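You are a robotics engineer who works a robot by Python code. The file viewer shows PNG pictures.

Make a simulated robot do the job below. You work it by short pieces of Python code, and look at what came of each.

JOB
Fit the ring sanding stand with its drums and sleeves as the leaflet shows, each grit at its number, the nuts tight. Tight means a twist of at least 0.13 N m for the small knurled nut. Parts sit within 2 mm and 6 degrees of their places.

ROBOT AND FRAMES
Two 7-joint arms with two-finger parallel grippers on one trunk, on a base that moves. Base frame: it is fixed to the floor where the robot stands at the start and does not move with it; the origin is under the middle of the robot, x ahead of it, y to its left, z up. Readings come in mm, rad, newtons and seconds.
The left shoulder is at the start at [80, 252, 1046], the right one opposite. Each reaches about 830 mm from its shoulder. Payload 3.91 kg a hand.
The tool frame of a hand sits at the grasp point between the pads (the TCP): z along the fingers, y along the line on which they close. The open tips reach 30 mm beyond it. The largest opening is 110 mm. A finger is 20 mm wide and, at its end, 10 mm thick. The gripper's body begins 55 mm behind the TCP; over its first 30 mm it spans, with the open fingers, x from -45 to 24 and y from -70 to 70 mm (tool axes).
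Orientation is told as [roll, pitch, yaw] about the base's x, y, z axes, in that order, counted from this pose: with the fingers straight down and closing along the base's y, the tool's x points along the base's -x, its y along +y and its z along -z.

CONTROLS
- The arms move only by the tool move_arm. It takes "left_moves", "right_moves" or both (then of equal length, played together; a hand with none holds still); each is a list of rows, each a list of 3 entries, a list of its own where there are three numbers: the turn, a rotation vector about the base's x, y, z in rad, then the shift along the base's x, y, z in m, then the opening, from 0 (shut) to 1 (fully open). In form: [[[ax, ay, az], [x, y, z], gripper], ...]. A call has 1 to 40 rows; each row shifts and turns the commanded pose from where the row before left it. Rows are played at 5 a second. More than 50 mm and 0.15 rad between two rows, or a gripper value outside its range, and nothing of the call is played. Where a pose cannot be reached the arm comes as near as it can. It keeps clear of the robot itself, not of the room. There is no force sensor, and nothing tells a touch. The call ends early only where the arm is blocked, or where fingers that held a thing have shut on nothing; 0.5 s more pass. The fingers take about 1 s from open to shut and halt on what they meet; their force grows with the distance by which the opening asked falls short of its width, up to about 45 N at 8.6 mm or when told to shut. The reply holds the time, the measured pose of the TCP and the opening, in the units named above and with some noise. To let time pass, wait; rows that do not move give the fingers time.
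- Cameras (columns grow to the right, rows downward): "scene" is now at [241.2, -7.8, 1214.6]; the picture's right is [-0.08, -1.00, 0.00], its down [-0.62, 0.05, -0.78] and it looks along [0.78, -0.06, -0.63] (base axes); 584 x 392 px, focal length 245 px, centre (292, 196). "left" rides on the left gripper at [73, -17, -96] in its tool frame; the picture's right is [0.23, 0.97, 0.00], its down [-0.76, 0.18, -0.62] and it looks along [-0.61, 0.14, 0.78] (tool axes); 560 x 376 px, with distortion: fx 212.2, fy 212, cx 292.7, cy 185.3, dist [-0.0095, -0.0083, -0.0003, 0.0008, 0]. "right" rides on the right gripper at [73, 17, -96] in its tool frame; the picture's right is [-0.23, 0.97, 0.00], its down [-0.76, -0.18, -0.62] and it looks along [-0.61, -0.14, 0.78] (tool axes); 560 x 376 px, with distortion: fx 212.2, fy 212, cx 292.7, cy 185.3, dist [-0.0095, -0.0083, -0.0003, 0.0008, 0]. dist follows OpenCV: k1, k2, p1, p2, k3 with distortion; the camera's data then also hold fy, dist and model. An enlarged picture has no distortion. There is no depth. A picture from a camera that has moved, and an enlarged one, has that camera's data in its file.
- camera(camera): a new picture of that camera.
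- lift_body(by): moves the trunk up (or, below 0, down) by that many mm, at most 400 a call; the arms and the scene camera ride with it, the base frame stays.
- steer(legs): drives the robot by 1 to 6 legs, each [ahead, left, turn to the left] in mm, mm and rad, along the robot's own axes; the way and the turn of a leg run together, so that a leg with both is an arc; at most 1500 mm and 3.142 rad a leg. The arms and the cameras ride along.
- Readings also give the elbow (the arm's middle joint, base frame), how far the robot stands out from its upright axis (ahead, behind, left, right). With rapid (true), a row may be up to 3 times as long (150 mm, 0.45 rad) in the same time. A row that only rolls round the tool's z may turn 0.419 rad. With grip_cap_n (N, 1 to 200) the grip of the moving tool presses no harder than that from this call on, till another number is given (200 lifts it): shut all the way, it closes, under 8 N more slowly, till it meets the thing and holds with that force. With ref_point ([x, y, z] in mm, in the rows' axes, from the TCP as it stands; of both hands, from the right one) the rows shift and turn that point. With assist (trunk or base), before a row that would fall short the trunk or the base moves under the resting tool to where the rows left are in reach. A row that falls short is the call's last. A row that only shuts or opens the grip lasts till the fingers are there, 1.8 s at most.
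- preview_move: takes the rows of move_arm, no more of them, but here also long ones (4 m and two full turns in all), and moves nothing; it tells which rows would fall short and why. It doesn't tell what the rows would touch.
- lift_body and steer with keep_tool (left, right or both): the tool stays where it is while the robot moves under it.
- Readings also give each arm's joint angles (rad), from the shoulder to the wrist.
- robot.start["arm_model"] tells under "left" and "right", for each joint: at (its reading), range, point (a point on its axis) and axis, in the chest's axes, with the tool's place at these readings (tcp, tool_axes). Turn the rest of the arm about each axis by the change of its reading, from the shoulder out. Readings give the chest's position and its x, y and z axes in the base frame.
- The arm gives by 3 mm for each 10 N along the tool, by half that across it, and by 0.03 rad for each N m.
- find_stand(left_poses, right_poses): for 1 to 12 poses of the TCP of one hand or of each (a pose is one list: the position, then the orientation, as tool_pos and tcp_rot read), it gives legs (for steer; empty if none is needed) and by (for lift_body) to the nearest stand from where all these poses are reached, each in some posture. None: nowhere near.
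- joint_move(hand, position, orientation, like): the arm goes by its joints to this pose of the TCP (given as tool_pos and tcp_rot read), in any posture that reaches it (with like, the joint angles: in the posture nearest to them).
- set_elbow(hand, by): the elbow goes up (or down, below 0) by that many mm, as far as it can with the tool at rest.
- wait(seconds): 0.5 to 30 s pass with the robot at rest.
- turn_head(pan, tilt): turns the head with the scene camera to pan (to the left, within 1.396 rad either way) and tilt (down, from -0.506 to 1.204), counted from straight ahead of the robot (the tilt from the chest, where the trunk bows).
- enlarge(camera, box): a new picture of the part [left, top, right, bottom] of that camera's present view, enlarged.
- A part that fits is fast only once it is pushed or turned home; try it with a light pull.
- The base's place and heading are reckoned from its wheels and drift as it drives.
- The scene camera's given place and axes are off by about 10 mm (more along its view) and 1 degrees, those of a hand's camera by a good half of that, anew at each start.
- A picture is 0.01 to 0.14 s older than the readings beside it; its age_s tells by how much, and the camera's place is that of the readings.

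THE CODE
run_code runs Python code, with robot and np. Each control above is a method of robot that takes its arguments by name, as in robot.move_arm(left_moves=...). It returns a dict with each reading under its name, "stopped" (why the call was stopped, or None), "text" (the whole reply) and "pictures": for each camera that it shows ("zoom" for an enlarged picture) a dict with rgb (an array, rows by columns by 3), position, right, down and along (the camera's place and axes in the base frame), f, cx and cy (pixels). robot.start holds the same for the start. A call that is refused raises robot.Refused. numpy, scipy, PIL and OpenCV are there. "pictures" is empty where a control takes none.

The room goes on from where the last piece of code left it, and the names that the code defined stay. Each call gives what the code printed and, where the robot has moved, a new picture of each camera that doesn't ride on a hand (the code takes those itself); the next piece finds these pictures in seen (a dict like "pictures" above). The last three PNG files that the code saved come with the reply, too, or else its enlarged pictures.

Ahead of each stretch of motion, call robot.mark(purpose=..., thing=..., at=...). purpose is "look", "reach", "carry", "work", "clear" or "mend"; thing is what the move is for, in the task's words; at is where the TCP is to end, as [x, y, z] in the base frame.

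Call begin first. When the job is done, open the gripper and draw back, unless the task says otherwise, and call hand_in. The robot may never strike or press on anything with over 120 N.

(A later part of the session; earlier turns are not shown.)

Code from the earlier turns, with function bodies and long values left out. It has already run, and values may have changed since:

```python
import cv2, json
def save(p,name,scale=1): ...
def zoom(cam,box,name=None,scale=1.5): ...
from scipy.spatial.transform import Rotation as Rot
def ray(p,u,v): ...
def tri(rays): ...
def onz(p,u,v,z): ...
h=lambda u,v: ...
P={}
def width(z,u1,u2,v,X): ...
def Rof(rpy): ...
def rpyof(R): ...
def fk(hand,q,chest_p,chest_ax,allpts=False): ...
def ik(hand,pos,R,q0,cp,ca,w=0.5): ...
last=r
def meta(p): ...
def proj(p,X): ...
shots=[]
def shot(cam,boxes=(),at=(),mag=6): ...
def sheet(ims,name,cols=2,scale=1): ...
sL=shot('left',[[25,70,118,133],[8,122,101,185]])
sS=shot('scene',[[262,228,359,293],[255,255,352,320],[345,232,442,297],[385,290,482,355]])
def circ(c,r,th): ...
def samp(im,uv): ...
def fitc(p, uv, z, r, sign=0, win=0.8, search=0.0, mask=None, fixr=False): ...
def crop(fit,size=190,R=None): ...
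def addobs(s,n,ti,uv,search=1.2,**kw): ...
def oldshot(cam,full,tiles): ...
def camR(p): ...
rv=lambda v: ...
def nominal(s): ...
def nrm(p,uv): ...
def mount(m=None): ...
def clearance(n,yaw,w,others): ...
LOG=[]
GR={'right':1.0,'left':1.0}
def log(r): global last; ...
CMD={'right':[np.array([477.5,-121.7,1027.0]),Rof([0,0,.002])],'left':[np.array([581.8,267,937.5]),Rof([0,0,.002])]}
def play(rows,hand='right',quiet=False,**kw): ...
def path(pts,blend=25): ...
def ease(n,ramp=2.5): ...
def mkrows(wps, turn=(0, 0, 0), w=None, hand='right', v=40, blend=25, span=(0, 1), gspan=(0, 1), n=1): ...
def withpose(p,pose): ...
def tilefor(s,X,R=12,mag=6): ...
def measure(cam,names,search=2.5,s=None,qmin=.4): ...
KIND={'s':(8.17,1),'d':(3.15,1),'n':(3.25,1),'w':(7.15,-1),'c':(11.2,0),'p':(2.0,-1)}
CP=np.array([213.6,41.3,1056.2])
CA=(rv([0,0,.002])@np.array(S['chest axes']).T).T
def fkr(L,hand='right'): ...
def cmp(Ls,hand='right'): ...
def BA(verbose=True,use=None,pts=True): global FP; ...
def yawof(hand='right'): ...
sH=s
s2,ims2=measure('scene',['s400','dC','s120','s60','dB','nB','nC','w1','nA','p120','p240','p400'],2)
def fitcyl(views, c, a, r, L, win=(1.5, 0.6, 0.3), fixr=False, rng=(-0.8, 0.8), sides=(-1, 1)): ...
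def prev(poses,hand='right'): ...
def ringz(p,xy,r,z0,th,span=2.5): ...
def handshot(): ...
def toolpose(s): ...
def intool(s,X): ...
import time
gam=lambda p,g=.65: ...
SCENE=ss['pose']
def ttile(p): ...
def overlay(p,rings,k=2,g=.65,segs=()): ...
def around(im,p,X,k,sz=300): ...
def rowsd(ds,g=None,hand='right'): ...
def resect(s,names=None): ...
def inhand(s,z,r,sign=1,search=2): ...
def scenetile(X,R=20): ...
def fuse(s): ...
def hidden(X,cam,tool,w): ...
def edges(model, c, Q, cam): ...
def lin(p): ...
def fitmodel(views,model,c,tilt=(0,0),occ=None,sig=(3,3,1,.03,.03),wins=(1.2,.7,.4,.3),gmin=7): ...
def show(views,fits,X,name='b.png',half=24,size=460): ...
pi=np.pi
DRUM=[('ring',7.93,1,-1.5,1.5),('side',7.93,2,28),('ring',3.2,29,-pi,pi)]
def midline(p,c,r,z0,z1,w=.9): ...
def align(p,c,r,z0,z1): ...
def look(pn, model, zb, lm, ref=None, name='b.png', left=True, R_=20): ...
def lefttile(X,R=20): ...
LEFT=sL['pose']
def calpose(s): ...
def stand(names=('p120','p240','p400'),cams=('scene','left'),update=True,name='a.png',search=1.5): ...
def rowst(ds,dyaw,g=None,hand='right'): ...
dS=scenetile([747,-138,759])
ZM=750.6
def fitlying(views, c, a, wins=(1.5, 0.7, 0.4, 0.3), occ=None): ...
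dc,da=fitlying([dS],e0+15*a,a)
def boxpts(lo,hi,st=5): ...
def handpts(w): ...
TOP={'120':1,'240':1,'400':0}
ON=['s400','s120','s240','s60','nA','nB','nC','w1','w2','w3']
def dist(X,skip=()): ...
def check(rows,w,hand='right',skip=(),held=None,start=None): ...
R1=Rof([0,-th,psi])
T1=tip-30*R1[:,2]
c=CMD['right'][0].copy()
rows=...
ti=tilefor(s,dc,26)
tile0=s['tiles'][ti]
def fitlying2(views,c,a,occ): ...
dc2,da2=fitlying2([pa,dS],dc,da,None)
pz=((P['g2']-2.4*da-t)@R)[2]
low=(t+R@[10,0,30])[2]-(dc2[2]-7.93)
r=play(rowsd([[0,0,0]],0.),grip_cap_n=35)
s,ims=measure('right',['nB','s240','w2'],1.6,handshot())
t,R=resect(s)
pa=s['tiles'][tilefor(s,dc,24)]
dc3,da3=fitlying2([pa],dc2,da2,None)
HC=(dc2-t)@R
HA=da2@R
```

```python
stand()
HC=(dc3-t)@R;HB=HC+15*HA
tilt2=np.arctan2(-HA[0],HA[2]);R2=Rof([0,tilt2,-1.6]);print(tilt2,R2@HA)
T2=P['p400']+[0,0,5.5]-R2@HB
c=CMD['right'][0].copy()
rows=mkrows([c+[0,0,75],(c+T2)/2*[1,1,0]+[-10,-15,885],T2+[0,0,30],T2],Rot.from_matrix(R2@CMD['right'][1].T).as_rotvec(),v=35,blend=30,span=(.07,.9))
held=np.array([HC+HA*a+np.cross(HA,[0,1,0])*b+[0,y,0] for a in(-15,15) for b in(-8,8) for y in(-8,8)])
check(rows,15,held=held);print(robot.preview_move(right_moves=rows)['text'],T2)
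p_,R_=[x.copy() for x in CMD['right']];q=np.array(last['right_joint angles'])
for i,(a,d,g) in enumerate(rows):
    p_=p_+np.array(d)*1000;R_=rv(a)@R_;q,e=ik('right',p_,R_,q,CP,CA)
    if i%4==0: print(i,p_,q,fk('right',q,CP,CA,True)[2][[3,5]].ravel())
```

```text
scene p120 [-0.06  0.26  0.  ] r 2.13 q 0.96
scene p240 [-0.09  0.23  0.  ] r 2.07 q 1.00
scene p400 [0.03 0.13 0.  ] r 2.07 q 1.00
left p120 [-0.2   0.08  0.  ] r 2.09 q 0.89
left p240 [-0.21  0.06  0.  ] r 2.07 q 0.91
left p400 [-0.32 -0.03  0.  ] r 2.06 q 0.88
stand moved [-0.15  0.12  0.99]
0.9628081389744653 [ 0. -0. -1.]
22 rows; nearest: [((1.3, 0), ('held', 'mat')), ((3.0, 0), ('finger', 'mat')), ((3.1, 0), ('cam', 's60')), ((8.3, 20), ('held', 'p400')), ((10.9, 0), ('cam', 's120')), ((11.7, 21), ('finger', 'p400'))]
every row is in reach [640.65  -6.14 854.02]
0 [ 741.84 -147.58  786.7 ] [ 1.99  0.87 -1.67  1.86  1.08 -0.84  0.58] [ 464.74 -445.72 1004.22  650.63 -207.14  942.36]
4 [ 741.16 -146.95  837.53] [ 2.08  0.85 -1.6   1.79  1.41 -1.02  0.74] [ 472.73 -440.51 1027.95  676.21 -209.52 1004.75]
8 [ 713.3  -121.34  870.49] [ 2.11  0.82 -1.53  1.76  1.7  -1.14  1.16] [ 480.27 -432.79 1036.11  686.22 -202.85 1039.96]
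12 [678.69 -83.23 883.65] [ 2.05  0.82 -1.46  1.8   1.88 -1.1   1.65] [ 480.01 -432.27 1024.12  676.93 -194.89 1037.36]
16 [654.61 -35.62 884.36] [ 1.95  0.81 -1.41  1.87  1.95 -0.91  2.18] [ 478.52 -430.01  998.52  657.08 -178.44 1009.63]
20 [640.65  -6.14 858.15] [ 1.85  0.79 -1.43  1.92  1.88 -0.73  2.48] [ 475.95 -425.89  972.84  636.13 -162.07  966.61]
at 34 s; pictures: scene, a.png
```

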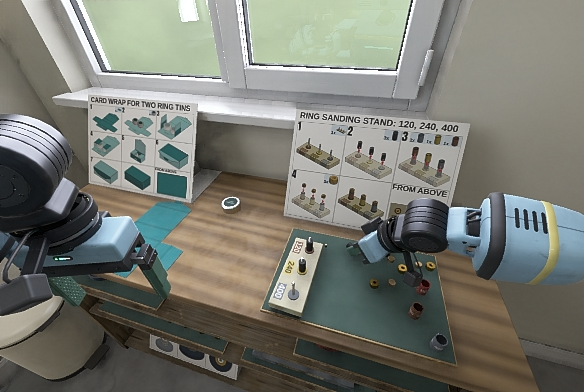

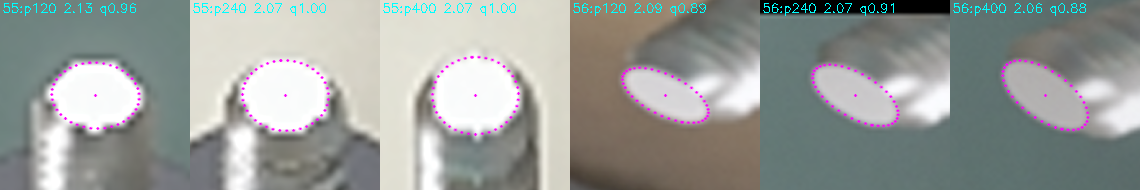

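```python
robot.mark(purpose='carry',thing='drum onto the 400 post',at=(T2-[0,0,47]).tolist())
r=play(rows)
def look(pn,model,hb,lm,ref=None,name='b.png',left=True,wins=(1.5,1.,.7,.4,.3)):
    time.sleep(.6);hb=np.array([0,0,hb]) if np.isscalar(hb) else hb
    s,ims=measure('right',lm,2,handshot());t,R=resect(s);b=t+R@hb
    s['tiles']=[]
    ti=tilefor(s,b-[0,0,5],26);pa=withpose(s['tiles'][ti],s['pose']);V=[pa,scenetile(b)]
    if left: V.append(lefttile(b))
    ref=ref or [(2.9,-34,-21),(2.87,-26,-14),(2.87,-30,-14)]
    V=[align(p,P[pn],*a) if a else p for p,a in zip(V,ref)]
    f=fitmodel(V,model,b,occ=((t,R),last['right_gripper_width']),wins=wins);f['off']=f['c']-P[pn];f['V']=V;f['s']=s;f['err']=t-CMD['right'][0];f['hb']=(f['c']-t)@R
    print('OFFSET',f['off'],'tilt',f['tilt']*1000,'sd',f['sd'][:3],'in tool',f['hb'],f['res']);show(V,[f],f['c']+[0,0,3],name);return f
LM4=['p240','p120','c400','c240']
f=look('p400',DRUM,HB,['p240','p120'],ref=[None,(2.87,-28,-14),(2.87,-30,-14)]);save(f['s']['full'],'a.png',1.5);cmp(LOG[-1:])
```

```text
t 38.9 cmd [640.65  -6.14 854.02] [-0.0, 0.963, -1.6] read [640.1, -7.9, 853.8] [-0.005, 0.965, -1.6] w 15.0 q [1.922, 0.794, -1.536, 1.915, 1.951, -0.667, 2.424] chest [214.1, 41.4, 1056.2] [-307.0, 207.0]
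resect 2 max res 0.6 tool [640.72  -7.07 854.  ] -cmd [ 0.07 -0.93 -0.02] [   -6.33   965.14 -1600.47]
align [ 0.01  0.09 -0.  ] r 2.93
align [-0.2  -0.11  0.  ] r 2.87
OFFSET [-0.21 -0.69  4.9 ] tilt [-1.25  3.33] sd [0.04 0.03 0.04] in tool [-13.87   0.06  39.13] {(0, 0): (24, 0.04), (0, 1): (3, 0.04), (0, 2): (40, 0.01), (1, 0): (15, -0.04), (1, 1): (34, 0.03), (1, 2): (40, 0.01), (2, 0): (13, 0.12), (2, 1): (32, 0.03), (2, 2): (38, -0.05)}
38.9 fk-cmd [ 0.51 -0.51 -0.09] [0.9  2.72 4.95] read-cmd [-0.55 -1.76 -0.22] [2.27 2.79 4.11]
at 39 s; pictures: scene, b.png, a.png
```

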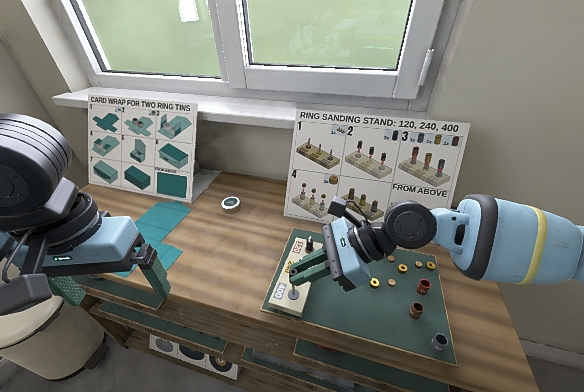

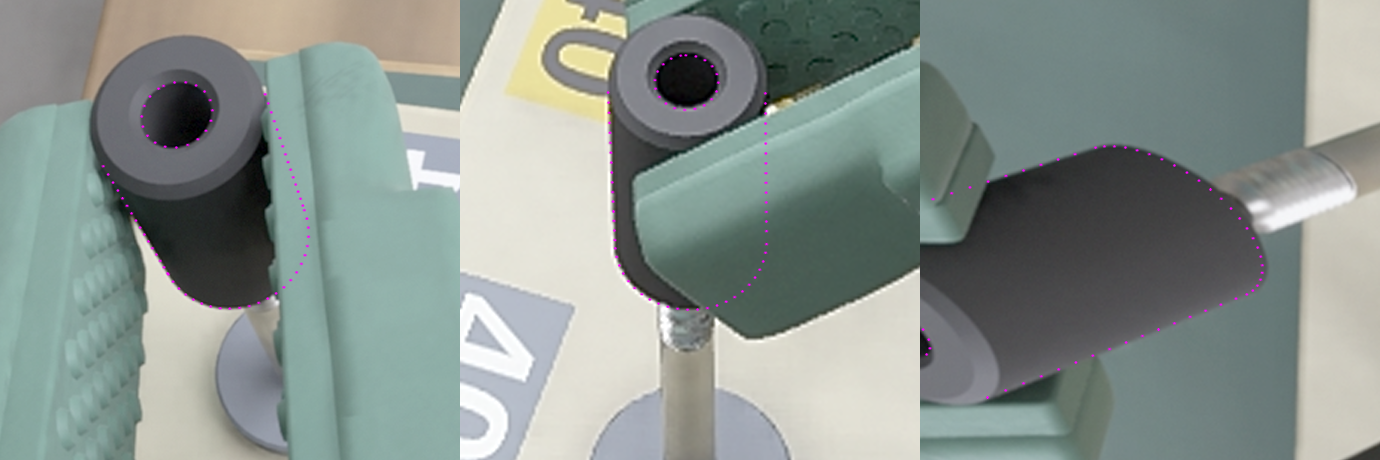

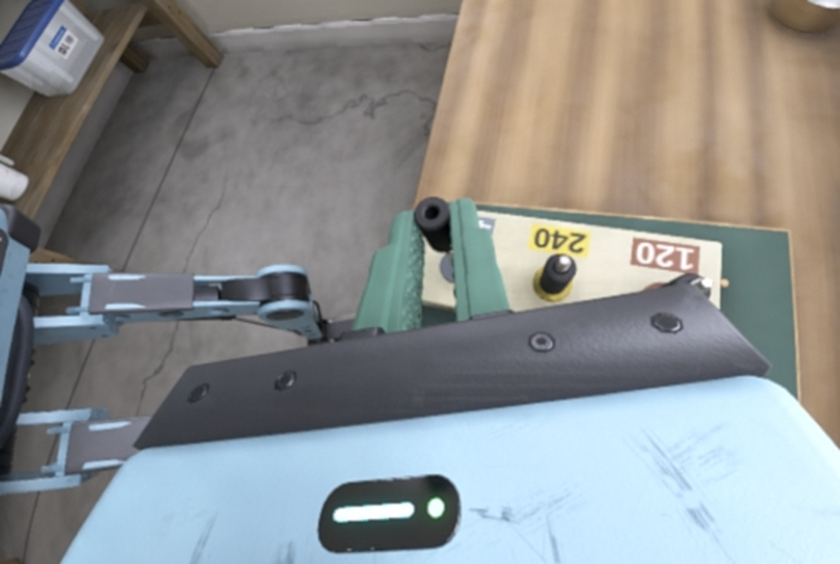

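```python
def twist(ds,dyaw,hb):
    R=CMD['right'][1].copy();out=[]
    for d,a in zip(ds,dyaw):
        Rn=rv([0,0,a])@R;out.append([[0,0,float(a)],((np.array(d)+R@hb-Rn@hb)/1000).tolist(),GR['right']]);R=Rn
    return out
robot.mark(purpose='work',thing='slide the drum home on the 400 post',at=(T2-[0,0,47]).tolist())
r=play(twist([[.05,.15,-1.8],[0,0,-2.2],[0,0,-1.8],[0,0,-1.2],[0,0,-1],[0,0,-1]],[0,0,.02,.04,.05,.04],f['hb']))
f=look('p400',DRUM,f['hb'],['p240','p120'],ref=[None,(2.87,-34,-22),(2.87,-32,-18)]);cmp(LOG[-1:])
```

```text
t 40.6 cmd [644.32  -5.84 845.02] [0.0, 0.963, -1.45] read [644.9, -5.5, 845.3] [-0.002, 0.967, -1.452] w 15.0 q [1.876, 0.744, -1.487, 1.798, 2.098, -0.808, 2.176] chest [213.9, 41.4, 1056.9] [-307.0, 207.0]
resect 2 max res 10.4 tool [645.14  -6.01 841.88] -cmd [ 0.82 -0.17 -3.14] [   -6.49   968.   -1460.82]
align [ 0.    0.06 -0.  ] r 2.86
align [-0.12 -0.07  0.  ] r 2.87
OFFSET [ 1.13 -0.34 -5.63] tilt [6.97 4.32] sd [0.05 0.03 0.05] in tool [-13.    0.3  37.7] {(0, 0): (23, 0.01), (0, 1): (3, 0.02), (0, 2): (40, -0.02), (1, 0): (15, -0.04), (1, 1): (35, 0.05), (1, 2): (34, -0.04), (2, 0): (9, 0.1), (2, 1): (1, 0.1), (2, 2): (10, 0.18)}
40.6 fk-cmd [ 0.71 -0.59 -0.48] [ 3.96  2.56 -0.27] read-cmd [0.58 0.34 0.28] [ 4.03  1.63 -0.36]
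at 41 s; pictures: scene, b.png
```

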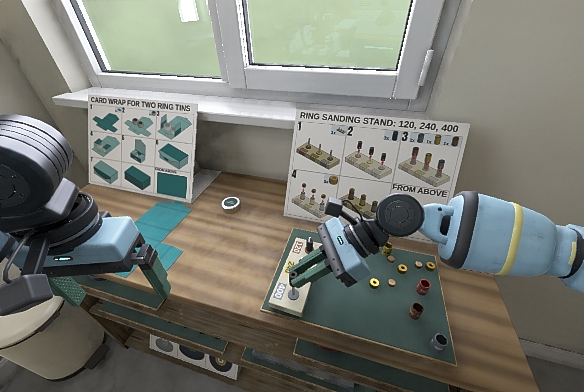

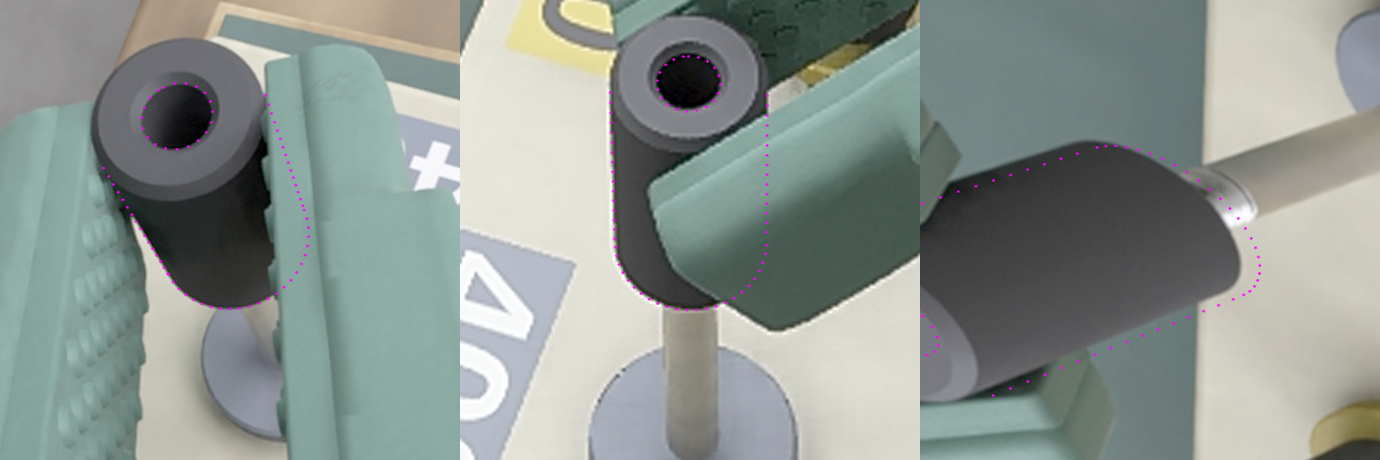

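```python
t,R=CMD['right']
f2=fitmodel(f['V'][1:],DRUM,t+R@HB,occ=((t,R),15));print(f2['c']-P['p400'],f2['tilt']*1000,f2['res']);show(f['V'][1:],[f2],f2['c']+[0,0,3])
```

```text
[ 0.06 -0.29 -3.81] [6.15 7.9 ] {(0, 0): (21, -0.04), (0, 1): (34, 0.02), (0, 2): (40, 0.02), (1, 0): (44, 0.03), (1, 1): (29, 0.02), (1, 2): (17, 0.02)}
at 41 s; pictures: b.png
```

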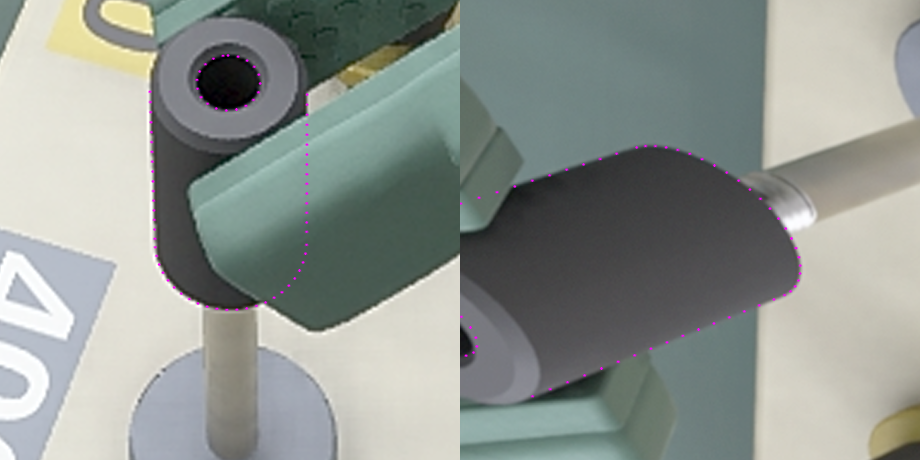

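```python
c=CMD['right'][0].copy();rows=mkrows([c+[-.15,.3,-38.6]],v=7);check(rows,15)
r=play(rows);time.sleep(.6);cmp(LOG[-2:])
t,R=CMD['right'];X=P['c400']+[0,0,15];V=[scenetile(X),lefttile(X)]
f2=fitmodel(V,DRUM[:2]+[('ring',7.93,29,pi-1.4,pi+1.4)],P['c400']+[0,0,.3],occ=((t,R),15));print(f2['c']-P['c400'],f2['tilt']*1000,f2['res']);show(V,[f2],X,half=30,size=600)
```

```text
8 rows; nearest: [((4.4, 2), ('finger', 'p400')), ((10.1, 7), ('finger', 'stand')), ((20.5, 2), ('finger', 'p240')), ((27.9, 6), ('body', 'p120')), ((28.3, 7), ('body', 'stand')), ((30.1, 7), ('body', 'p240'))]
t 42.6 cmd [644.17  -5.54 806.42] [0.0, 0.963, -1.45] read [645.3, -5.6, 807.7] [-0.004, 0.966, -1.453] w 15.0 q [1.803, 0.726, -1.496, 1.758, 2.073, -0.784, 2.115] chest [213.5, 41.4, 1057.0] [-307.0, 207.0]
40.6 fk-cmd [ 0.71 -0.59 -0.48] [ 3.96  2.56 -0.27] read-cmd [0.58 0.34 0.28] [ 4.03  1.63 -0.36]
42.6 fk-cmd [ 0.55 -0.26  0.35] [0.7  2.75 0.4 ] read-cmd [ 1.13 -0.06  1.28] [2.9  2.64 0.29]
[ 0.23 -0.04 -0.1 ] [1.69 6.63] {(0, 0): (13, -0.21), (0, 1): (36, 0.02), (0, 2): (19, 0.03), (1, 0): (40, 0.01), (1, 1): (29, 0.04), (1, 2): (19, 0.12)}
at 43 s; pictures: scene, b.png
```

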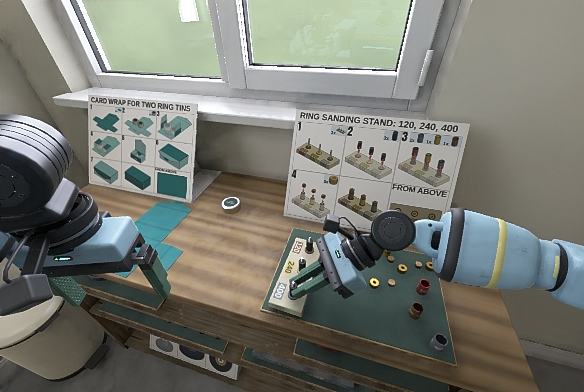

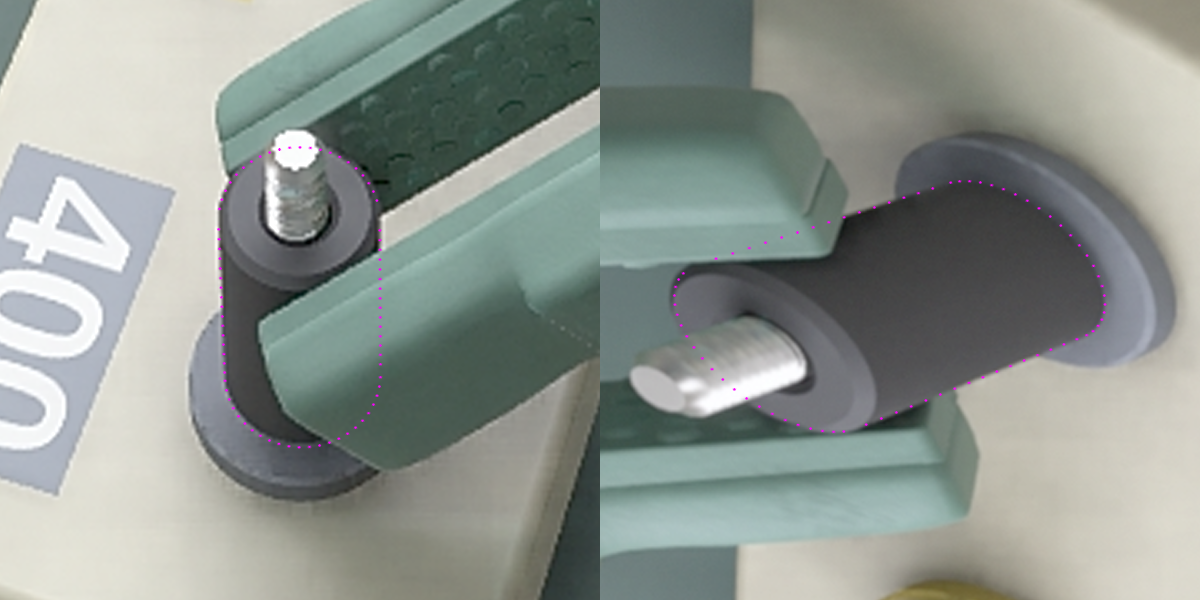

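```python
TOP['400']=1
c=CMD['right'][0].copy();zt_=CMD['right'][1][:,2].copy();g=np.r_[P['s120'][:2]-[.1,-.3],ZM+47]
def torot(yaw): return Rot.from_matrix(Rof([0,0,yaw])@CMD['right'][1].T).as_rotvec()
GR['right']=31/110
rows=mkrows([c-zt_*45+[0,0,25],np.r_[g[:2],862],g],torot(-.8),34,v=40,blend=32,span=(.12,.8));GR['right']=0.
check(rows,32);print(robot.preview_move(right_moves=rows)['text'])
robot.mark(purpose='clear',thing='drum on the 400 post',at=c.tolist())
r=play(rowsd([[0,0,0]],31/110),quiet=True);print(r['right_gripper_width'])
robot.mark(purpose='reach',thing='120 sleeve',at=g.tolist())
r=play(rows);time.sleep(.6)
s,ims=measure('right',['s120','s400','w1','nA'],2,handshot());t,R=resect(s);print(intool(s,P['s120']))
save(s['full'],'c.png',1.5)
# sleeve size
for sh_,n in ((shots[16],'s60'),(sH,'s400'),(s,'s400'),(s2,'s400'),(s2,'s120')):
    p=withpose(sh_['obs'][n]['p'],sh_['pose']);d=p['position']-P[n];a0=np.arctan2(d[1],d[0]);m=midline(p,P[n],9.8,-20,-2)
    print(n,m,'bottom %.2f'%ringz(p,P[n][:2],9.9,751,a0+np.linspace(-.9,.9,30),1.5),'far top %.2f'%ringz(p,P[n][:2],9.9,780,a0+np.pi+np.linspace(-.9,.9,30),1),P[n][2])
stand()
```

```text
14 rows; nearest: [((6.1, 12), ('finger', 's120')), ((7.9, 0), ('finger', 'p400')), ((12.1, 0), ('finger', 'p240')), ((12.1, 0), ('finger', 'stand')), ((17.0, 13), ('finger', 'mat')), ((18.1, 12), ('finger', 's400'))]
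every row is in reach
30.7
t 46.5 cmd [ 592.07 -213.93  797.6 ] [0.0, 0.0, -0.8] read [591.9, -214.2, 796.9] [-0.002, -0.002, -0.796] w 33.6 q [2.155, 1.0, -1.761, 2.119, 1.471, -1.412, 1.927] chest [213.4, 40.7, 1055.5] [-307.0, 207.0]
resect 4 max res 0.8 tool [ 592.85 -213.79  797.45] -cmd [ 0.78  0.14 -0.15] [  -1.92   -2.05 -795.86]
[ 0.2  -0.76 17.9 ]
s60 (array([ 0.05,  0.01, -0.  ]), np.float64(10.102775435169587)) bottom 751.95 far top 779.40 779.5469902745951
s400 (array([-0.01,  0.02,  0.  ]), np.float64(9.90862828297287)) bottom 750.80 far top 779.65 779.5545946752798
s400 (array([ 0.03, -0.01, -0.  ]), np.float64(9.958485154795927)) bottom 750.95 far top 779.45 779.5545946752798
s400 (array([ 0.06,  0.04, -0.  ]), np.float64(9.836167584375685)) bottom 751.10 far top 779.50 779.5545946752798
s120 (array([-0.07, -0.06,  0.  ]), np.float64(9.861216620562395)) bottom 750.80 far top 779.65 779.5547005263985
scene p120 [ 0.82 -0.24  0.  ] r 2.10 q 0.98
scene p240 [ 0.78 -0.2   0.  ] r 2.08 q 0.98
scene p400 [ 0.58 -0.09  0.  ] r 2.04 q 1.00
left p120 [-0.27 -0.04  0.  ] r 2.08 q 0.87
left p240 [-0.27 -0.05  0.  ] r 2.06 q 0.91
left p400 [-0.32 -0.08  0.  ] r 2.06 q 0.91
stand moved [ 0.2  -0.12 -0.5 ]
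at 46 s; pictures: scene, c.png, a.png
```

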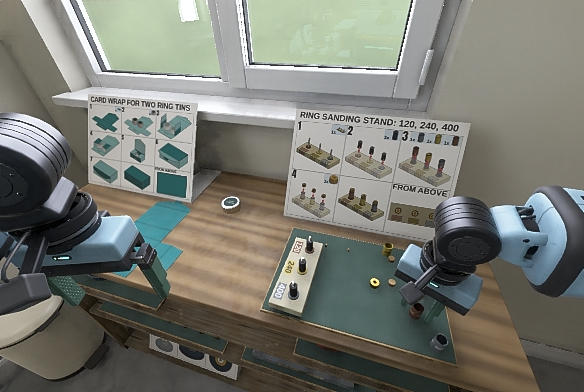

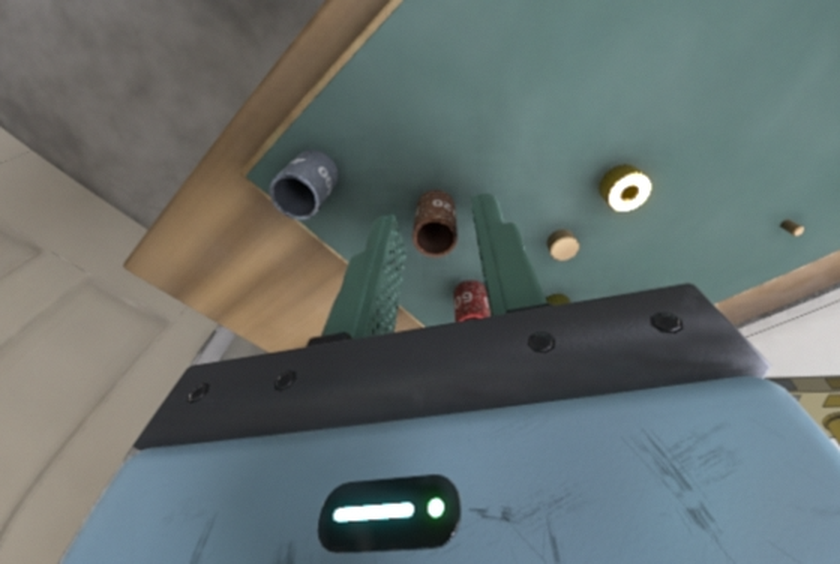

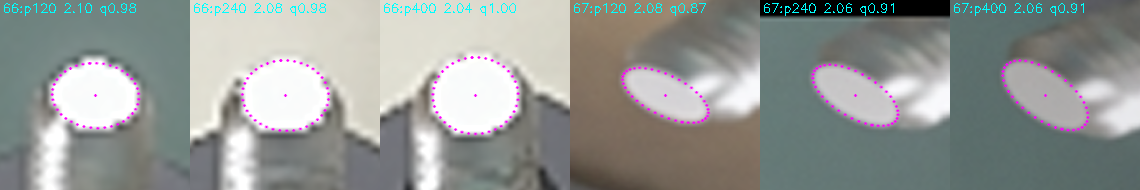

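```python
fa=fitc(withpose(sS['tiles'][0],sS['pose']),(385,100),759.08,1.95,-1,search=1);fb=fitc(withpose(sL['tiles'][1],sL['pose']),(66,160),759.08,1.95,-1,search=1)
fc=fitc(withpose(sS['tiles'][0],sS['pose']),(519,128),759.08,1.95,-1,search=1)
print([(f['c'],f['r'],f['q']) for f in(fa,fb,fc)])
# anchor the two resting cameras on fixed texture (bench and tray) by comparing with their first pictures
def anchor(cam):
    global SCENE,LEFT
    ref,pts=(sS,[([756.3,-125.5,756],0,9),([773.5,-74,757],0,6)]) if cam=='scene' else (sL,[([756.3,-125.5,756],1,8)])
    s=shot(cam);D=[]
    for X,ti,R in pts:
        X=np.array(X,float);a=withpose(ref['tiles'][ti],ref['pose']);b=withpose(s['tiles'][tilefor(s,X,14)],ref['pose'])
        v=X-a['position'];L=np.linalg.norm(v);v/=L;e1=np.cross(v,[0,0,1.]);e1/=np.linalg.norm(e1);e2=np.cross(v,e1)
        def patch(p,R):
            g=np.arange(-R,R+.01,.1);return samp(lin(p),proj(p,X+g[None,:,None]*e1+g[:,None,None]*e2)).astype(np.float32)
        m=cv2.matchTemplate(patch(b,R+2.5),patch(a,R),cv2.TM_CCOEFF_NORMED);j,i=np.unravel_index(m.argmax(),m.shape);d=(i-25)*.1*e1+(j-25)*.1*e2
        if m.max()>.8: D.append(np.cross(d/L,v))
    if D:
        pose=(ref['pose'][0],rv(np.mean(D,0))@ref['pose'][1]);print('anchor',cam,np.array(D).ravel()*1000)
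        if cam=='scene': SCENE=pose
        else: LEFT=pose
    else: print('no anchor',cam)
anchor('scene');anchor('left');stand()
SLV=[('ring',9.9,.35,-1.5,1.5),('side',9.9,1.5,27.5),('ring',8.17,29,-pi,pi)]
r=play(rowsd([[-.4,-.4,0]],0.),grip_cap_n=15)
if r['right_gripper_width']>20.5: r=play(rowsd([[0,0,0]],0.))
assert 18<r['right_gripper_width']<20.5
ON.remove('s120')
c=CMD['right'][0].copy();g=np.r_[P['p120'][:2]+[-.3,.2],804.1+4+46.9+.6]
rows=mkrows([np.r_[c[:2],880],np.r_[g[:2],900],g],[0,0,-1.05-yawof()],v=45,blend=42,span=(.2,.8))
heldS=np.concatenate([circ([0,0,z],9.9,np.linspace(0,6.28,24)) for z in(47,)])
check(rows,19,held=heldS)
```

```text
[(array([775.85, -74.38, 759.08]), np.float64(2.0749566379470434), 0.7777777777777778), (array([ 755.45, -125.46,  759.08]), np.float64(2.8778584787655594), 0.6444444444444445), (array([ 755.85, -125.51,  759.08]), np.float64(2.6143908567259055), 0.8222222222222222)]
anchor scene [1.08 0.41 0.72 0.79 0.61 0.52]
anchor left [ 0.49 -0.75  1.44]
scene p120 [0.33 0.6  0.  ] r 2.08 q 0.88
scene p240 [0.13 0.65 0.  ] r 2.06 q 0.94
scene p400 [-0.02  0.63  0.  ] r 2.06 q 0.99
left p120 [0.14 0.47 0.  ] r 2.09 q 0.89
left p240 [0.06 0.39 0.  ] r 2.07 q 0.92
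left p400 [-0.12  0.37  0.  ] r 2.06 q 0.90
stand moved [0.08 0.5  1.54]
t 47.8 cmd [ 591.67 -214.33  797.6 ] [0.0, 0.0, -0.8] read [593.3, -216.5, 796.6] [-0.002, -0.002, -0.796] w 18.9 q [2.154, 1.002, -1.761, 2.119, 1.471, -1.412, 1.925] chest [213.4, 40.6, 1055.5] [-307.0, 207.0]
10 rows; nearest: [((3.6, 9), ('held', 'p120')), ((4.3, 0), ('held', 'mat')), ((8.6, 9), ('finger', 'p120')), ((21.3, 0), ('finger', 'mat')), ((22.3, 0), ('finger', 's400')), ((33.0, 9), ('finger', 'p240'))]
at 48 s; pictures: scene, a.png
```

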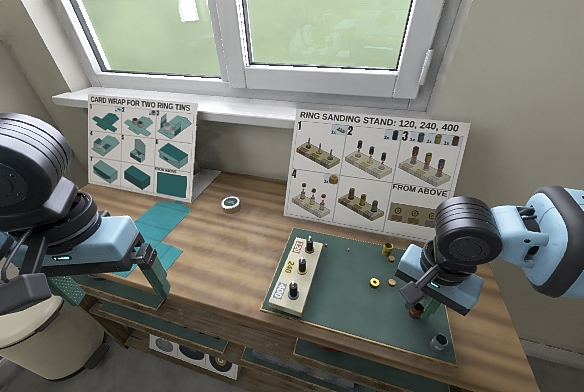

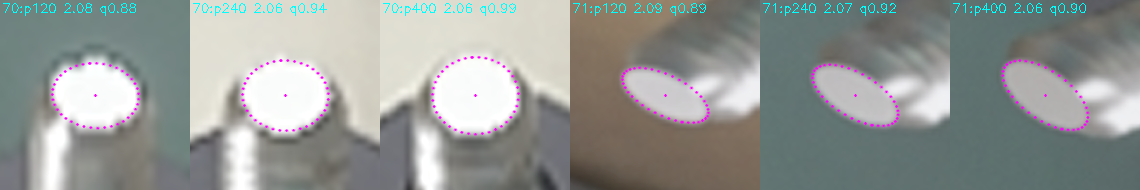

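```python
robot.mark(purpose='carry',thing='120 sleeve onto the 120 drum',at=[g[0],g[1],821])
r=play(mkrows([np.r_[c[:2],880],np.r_[g[:2],902],g],[0,0,-1.05-yawof()],v=38,blend=42,span=(.2,.8)))
REFD=[(7.93,-39,-26),(7.93,-38,-22),(7.93,-38,-18)]
def look(pn,model,hb,lm,ref=None,name='b.png',wins=(1.5,1.,.7,.4,.3),use=(0,1,2),**kw):
    time.sleep(.6);hb=np.array([0,0,hb]) if np.isscalar(hb) else hb
    anchor('scene');anchor('left')
    s,ims=measure('right',lm,2,handshot());t,R=resect(s);b=t+R@hb;sheet(ims,'lm.png',cols=7) if kw.pop('lmshow',0) else None
    s['tiles']=[]
    ti=tilefor(s,b-[0,0,5],26);pa=withpose(s['tiles'][ti],s['pose']);V=[pa,scenetile(b),lefttile(b,24)]
    V=[align(p,P[pn],*a) if a else p for p,a in zip(V,ref)]
    f=fitmodel([V[i] for i in use],model,b,occ=((t,R),last['right_gripper_width']),wins=wins,**kw);f['off']=f['c']-P[pn];f['V']=V;f['s']=s;f['err']=t-CMD['right'][0];f['hb']=(f['c']-t)@R
    print('OFFSET',f['off'],'tilt',f['tilt']*1000,'sd',f['sd'][:3],'in tool',f['hb'],f['res']);show(V,[f],f['c']+[0,0,3],name);return f
f=look('p120',SLV,46.9,['p240','p400','nA','s400','w1'],REFD,lmshow=1);cmp(LOG[-1:])
```

```text
t 50.5 cmd [751.73 -28.64 855.6 ] [0.0, 0.0, -1.05] read [752.4, -29.1, 855.1] [-0.005, -0.002, -1.047] w 18.9 q [2.194, 0.265, -1.651, 1.253, 1.635, -1.524, 2.035] chest [212.8, 41.2, 1057.5] [-307.0, 207.0]
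anchor scene [ 0.02 -1.21  0.41  0.13 -1.35  0.41]
anchor left [ 0.32 -0.5   0.96]
dropped p240
resect 4 max res 1.0 tool [752.47 -28.67 856.11] -cmd [ 0.74 -0.02  0.51] [   -4.4     -0.4  -1047.39]
align [-0.2  -0.05  0.  ] r 8.05
align [-0.01 -0.04  0.  ] r 7.96
align [-0.46 -0.4   0.  ] r 7.94
OFFSET [ 0.16  0.6  -6.39] tilt [1.78 0.42] sd [0.03 0.04 0.04] in tool [ 0.52  0.18 47.05] {(0, 0): (47, 0.05), (0, 1): (15, 0.0), (0, 2): (76, 0.03), (1, 0): (40, -0.05), (1, 1): (27, -0.12), (1, 2): (34, -0.01), (2, 0): (54, 0.01), (2, 1): (22, -0.05), (2, 2): (19, 0.19)}
50.5 fk-cmd [ 1.23 -0.73 -2.7 ] [-3.14  5.31  1.68] read-cmd [ 0.67 -0.46 -0.5 ] [-4.23  3.34  2.99]
at 50 s; pictures: scene, lm.png, b.png
```

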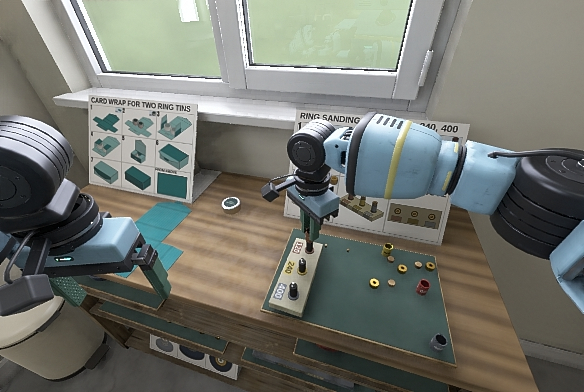

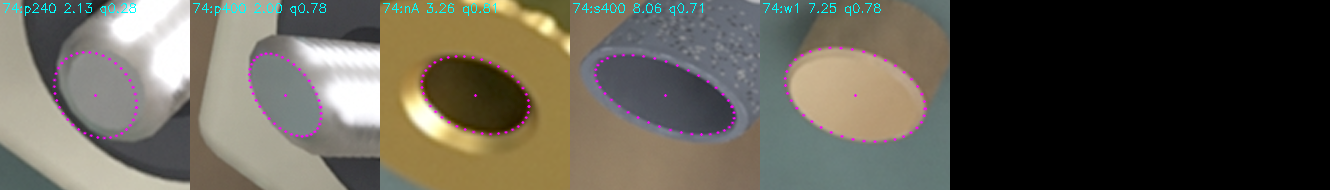

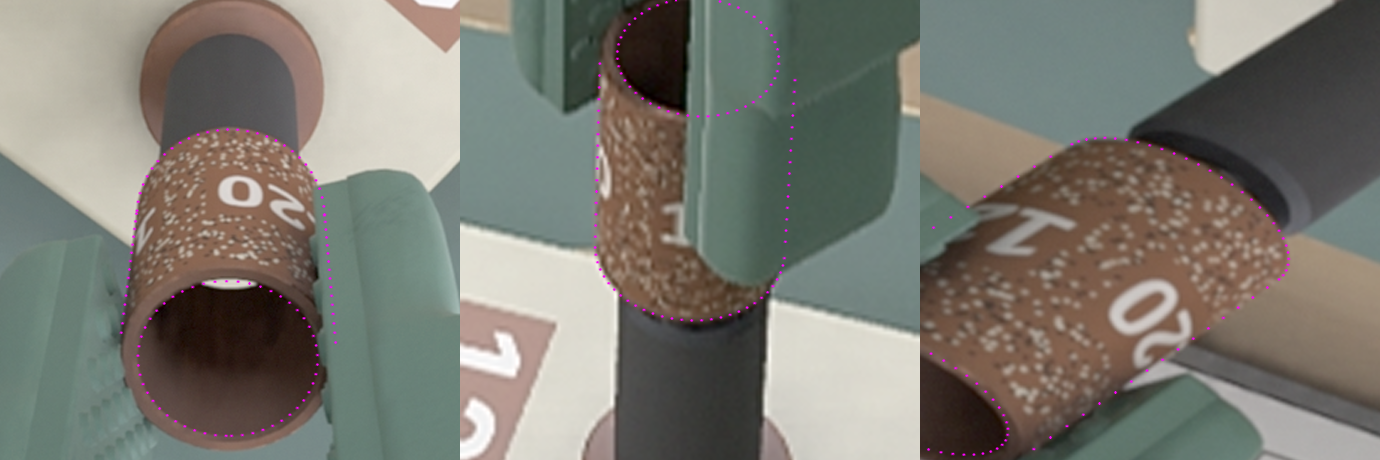

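```python
def engage(f,gap,corr,depth=4,tw=.2):
    a=np.r_[corr,0];ds=[a*.6+[0,0,-gap*.3],a*.4+[0,0,-gap*.4],[0,0,-gap*.3],[0,0,-depth*.25],[0,0,-depth*.25],[0,0,-depth*.25],[0,0,-depth*.25]]
    return play(twist(ds,np.array([0,0,.1,.2,.27,.27,.16])*tw,f['hb']))
robot.mark(purpose='work',thing='slide the 120 sleeve home',at=[g[0],g[1],821])
r=engage(f,f['off'][2]+11.3,[-.1,-.6])
REFD2=[(7.93,-39,-30),(7.93,-39,-26),(7.93,-38,-24)]
f=look('p120',SLV,f['hb'],['p400','nA','s400','w1'],REFD2);cmp(LOG[-1:])
```

```text
t 52.2 cmd [751.74 -29.21 846.69] [0.0, 0.0, -0.85] read [752.8, -30.3, 845.8] [-0.003, 0.0, -0.85] w 18.9 q [2.185, 0.267, -1.662, 1.257, 1.628, -1.508, 1.84] chest [213.6, 40.8, 1056.3] [-307.0, 207.0]
anchor scene [ 0.2  -0.77  0.41  0.18 -0.71  0.31]
anchor left [ 0.48 -0.39  0.96]
resect 3 max res 0.8 tool [752.75 -30.07 845.86] -cmd [ 1.01 -0.86 -0.83] [  -5.      1.19 -850.89]
align [-0.12 -0.06  0.  ] r 8.03
align [-0.02 -0.13  0.  ] r 7.93
align [-0.56 -0.48  0.  ] r 7.94
OFFSET [  0.15  -0.59 -16.24] tilt [-1.06  1.66] sd [0.03 0.03 0.04] in tool [ 0.79  0.23 46.65] {(0, 0): (44, -0.0), (0, 1): (15, -0.02), (0, 2): (85, 0.04), (1, 0): (43, 0.08), (1, 1): (30, -0.06), (1, 2): (35, 0.03), (2, 0): (57, 0.04), (2, 1): (21, -0.05), (2, 2): (51, 0.05)}
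52.2 fk-cmd [ 1.09 -0.93 -1.99] [-4.27  2.85 -1.35] read-cmd [ 1.06 -1.09 -0.89] [-1.98  2.25  0.  ]
at 52 s; pictures: scene, b.png
```

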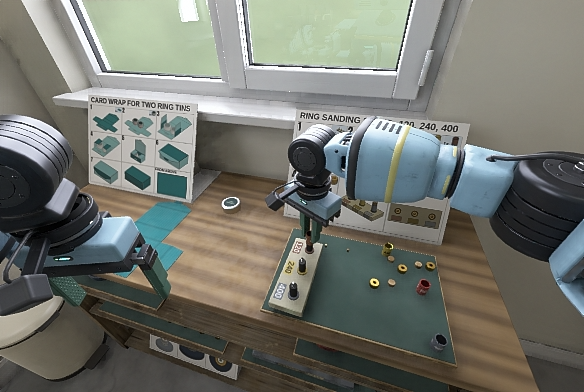

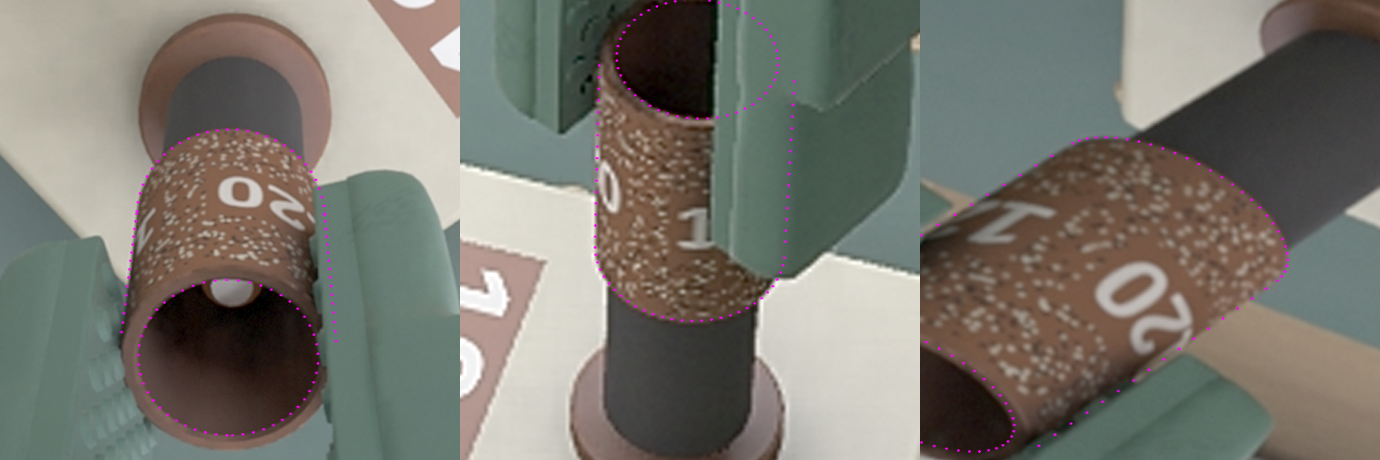

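```python
def seat(pn,f,corr,model=SLV,extra=1.5):
    c=CMD['right'][0].copy();r=play(mkrows([c+[corr[0],corr[1],-(41.3+f['off'][2]+extra)]],v=6));time.sleep(.6);cmp(LOG[-2:])
    anchor('scene');anchor('left');t,R=CMD['right'];C=P['c'+pn[1:]];X=C+[0,0,15];V=[scenetile(X),lefttile(X,26)]
    f2=fitmodel(V,model,C+[0,0,.3],occ=((t,R),19));print('SEAT',f2['c']-C,f2['tilt']*1000,f2['res']);show(V,[f2],X,half=30,size=600)
seat('p120',f,[-.1,.25])
```

```text
t 53.9 cmd [751.64 -28.96 820.13] [0.0, 0.0, -0.85] read [751.6, -29.8, 820.5] [-0.003, 0.0, -0.852] w 18.9 q [2.161, 0.262, -1.696, 1.251, 1.62, -1.461, 1.841] chest [212.5, 40.7, 1056.2] [-307.0, 207.0]
52.2 fk-cmd [ 1.09 -0.93 -1.99] [-4.27  2.85 -1.35] read-cmd [ 1.06 -1.09 -0.89] [-1.98  2.25  0.  ]
53.9 fk-cmd [ 1.19 -0.49  1.54] [-2.43  2.53 -3.35] read-cmd [-0.04 -0.84  0.37] [-1.98  2.26 -2.  ]
anchor scene [ 0.5  -0.04  0.41  0.51  0.03  0.41]
anchor left [ 0.17 -0.6   0.96]
SEAT [-1.41 -0.35  0.55] [-11.21   7.3 ] {(0, 0): (35, 0.08), (0, 1): (29, -0.02), (0, 2): (43, 0.06), (1, 0): (42, -0.01), (1, 1): (14, -0.09), (1, 2): (76, 0.02)}
at 54 s; pictures: scene, b.png
```

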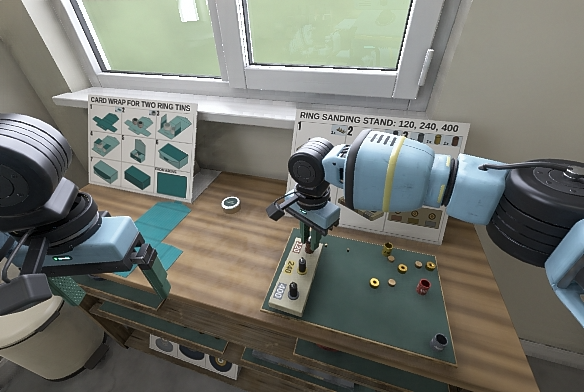

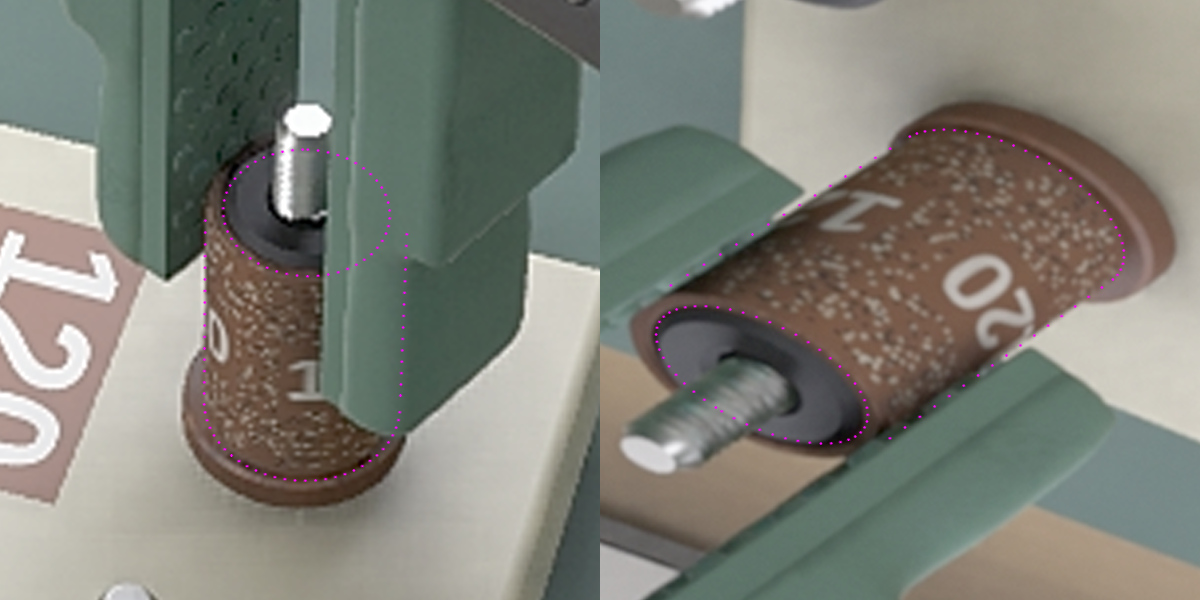

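```python
def leave_and_reach(what,n,thing,yaw,z,wopen=34,wend=None,zup=888,zover=858,bias=(-.4,.1)):
    c=CMD['right'][0].copy();g=np.r_[P[n][:2]+bias,z]
    robot.mark(purpose='clear',thing=what,at=[c[0],c[1],c[2]+1.7])
    r=play(rowsd([[0,0,0],[0,0,.7],[0,0,1]],wopen/110),quiet=True);print(r['right_gripper_width'])
    assert r['right_gripper_width']>wopen-3
    rows=mkrows([np.r_[c[:2],zup],np.r_[g[:2],zover],g],[0,0,yaw-yawof()],wend,v=42,blend=32,span=(.15,.8),gspan=(.3,.7));check(rows,wend or wopen)
    robot.mark(purpose='reach',thing=thing,at=g.tolist())
    r=play(rows);time.sleep(.6)
TOP['120']=2
check([[[0,0,0],[0,0,0],0]],34,start=(np.r_[P['s240'][:2],ZM+47],Rof([0,0,-.85])))
leave_and_reach('120 sleeve','s240','240 sleeve',-.85,ZM+47)
s,ims=measure('right',['s240','w1','nA','nB','w2','s60'],2,handshot());t,R=resect(s);print(intool(s,P['s240']))
save(s['full'],'c.png',1.5);anchor('scene');anchor('left');stand()
```

```text
1 rows; nearest: [((7.2, 0), ('finger', 's240')), ((8.0, 0), ('finger', 'w2')), ((15.1, 0), ('finger', 'nB')), ((17.0, 0), ('finger', 'mat')), ((24.7, 0), ('body', 'leaflet')), ((30.9, 0), ('finger', 'w3'))]
33.6
9 rows; nearest: [((6.6, 0), ('finger', 'p120')), ((7.0, 7), ('finger', 's240')), ((8.0, 8), ('finger', 'w2')), ((14.7, 8), ('finger', 'nB')), ((17.0, 8), ('finger', 'mat')), ((25.0, 0), ('finger', 'stand'))]
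t 57.2 cmd [ 740.85 -215.69  797.6 ] [0.0, 0.0, -0.85] read [742.1, -216.1, 796.4] [-0.005, 0.0, -0.852] w 33.6 q [2.119, 0.709, -1.712, 1.47, 1.566, -1.415, 1.616] chest [211.4, 41.4, 1059.9] [-307.0, 207.0]
resect 5 max res 1.3 tool [ 741.6  -216.32  797.28] -cmd [ 0.75 -0.64 -0.32] [  -5.46   -0.57 -851.25]
[ 0.65  0.19 17.81]
anchor scene [-0.57 -1.99  0.21 -0.58 -2.14  0.  ]
anchor left [ 0.48 -0.39  0.96]
scene p120 [-0.14 -0.22  0.  ] r 2.07 q 0.92
scene p240 [-0.07 -0.25  0.  ] r 2.05 q 1.00
scene p400 [-0.01 -0.23  0.  ] r 2.02 q 1.00
left p120 [ 0.12 -0.15  0.  ] r 2.08 q 0.90
left p240 [ 0.07 -0.11  0.  ] r 2.07 q 0.91
left p400 [-0.04 -0.11  0.  ] r 2.05 q 0.87
stand moved [-0.02 -0.18 -0.04]
at 57 s; pictures: scene, c.png, a.png
```

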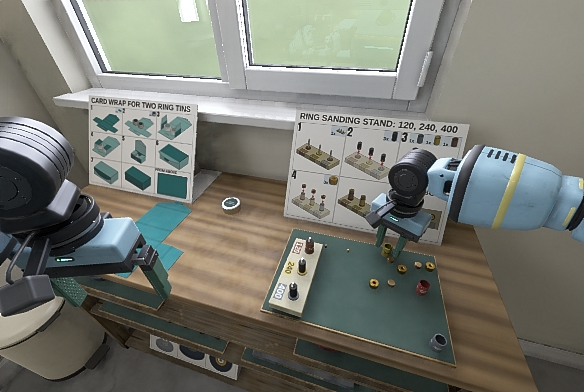

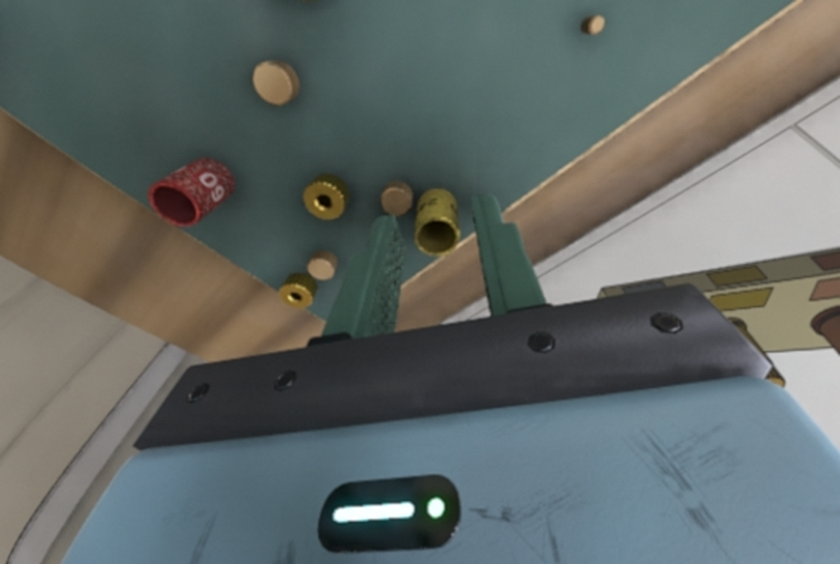

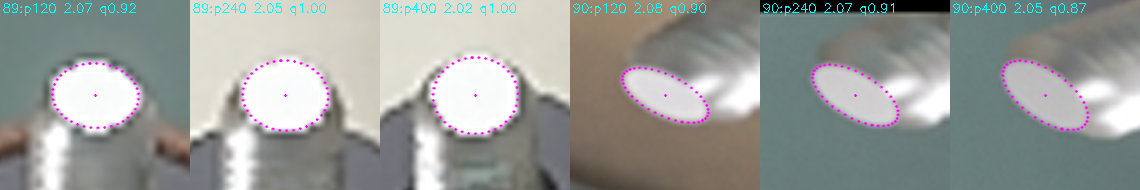

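```python
def carry_sleeve(k,inT):
    r=play(rowsd([[0,0,0]],0.),grip_cap_n=15);assert 18<r['right_gripper_width']<20.5
    ON.remove('s'+k);c=CMD['right'][0].copy();g=np.r_[P['p'+k][:2]+[-.6,.3]-(Rof([0,0,-1.05])@[inT[0],0,0])[:2],855]
    rows=mkrows([np.r_[c[:2],884],np.r_[g[:2],902],g],[0,0,-1.05-yawof()],v=38,blend=42,span=(.2,.8));check(rows,19,held=heldS)
    robot.mark(purpose='carry',thing='%s sleeve onto the %s drum'%(k,k),at=[g[0],g[1],821]);play(rows)
carry_sleeve('240',intool(s,P['s240']))
f=look('p240',SLV,46.9,['p400','nA','s400','c400'],REFD,lmshow=1);cmp(LOG[-1:])
```

```text
t 58.9 cmd [ 740.85 -215.69  797.6 ] [0.0, 0.0, -0.85] read [742.3, -215.0, 796.8] [-0.005, 0.0, -0.852] w 19.0 q [2.119, 0.707, -1.71, 1.47, 1.564, -1.417, 1.618] chest [211.4, 41.5, 1059.8] [-307.0, 207.0]
11 rows; nearest: [((3.0, 10), ('held', 'p240')), ((3.1, 0), ('held', 'w2')), ((3.6, 0), ('held', 'mat')), ((8.0, 10), ('finger', 'p240')), ((11.6, 0), ('finger', 'w2')), ((20.6, 0), ('finger', 'mat'))]
t 61.7 cmd [696.61  -5.77 855.  ] [0.0, 0.0, -1.05] read [698.4, -8.0, 854.9] [-0.001, 0.003, -1.048] w 19.0 q [2.22, 0.304, -1.677, 1.503, 1.646, -1.491, 2.243] chest [213.9, 41.1, 1057.5] [-307.0, 207.0]
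anchor scene [ 0.26 -0.62  0.41  0.07 -0.68  0.21]
no anchor left
dropped p400
dropped nA
resect 2 max res 1.8 tool [696.35  -7.58 853.6 ] -cmd [-0.25 -1.81 -1.4 ] [   -0.68     3.24 -1047.09]
align [-0.55 -0.16  0.  ] r 7.96
align [-0.   -0.02  0.  ] r 7.93
align [-0.49 -0.35  0.  ] r 7.95
OFFSET [-0.68 -0.72 -8.03] tilt [3.68 7.18] sd [0.03 0.04 0.04] in tool [ 1.09  0.58 46.21] {(0, 0): (40, -0.23), (0, 1): (27, -0.02), (0, 2): (81, 0.09), (1, 0): (36, 0.2), (1, 1): (30, 0.1), (1, 2): (20, 0.27), (2, 0): (30, 0.05), (2, 1): (18, -0.03), (2, 2): (71, 0.0)}
61.7 fk-cmd [ 0.08 -1.33 -2.87] [0.31 3.11 1.43] read-cmd [ 1.79 -2.23 -0.1 ] [2.1  2.36 2.  ]
at 62 s; pictures: scene, lm.png, b.png
```

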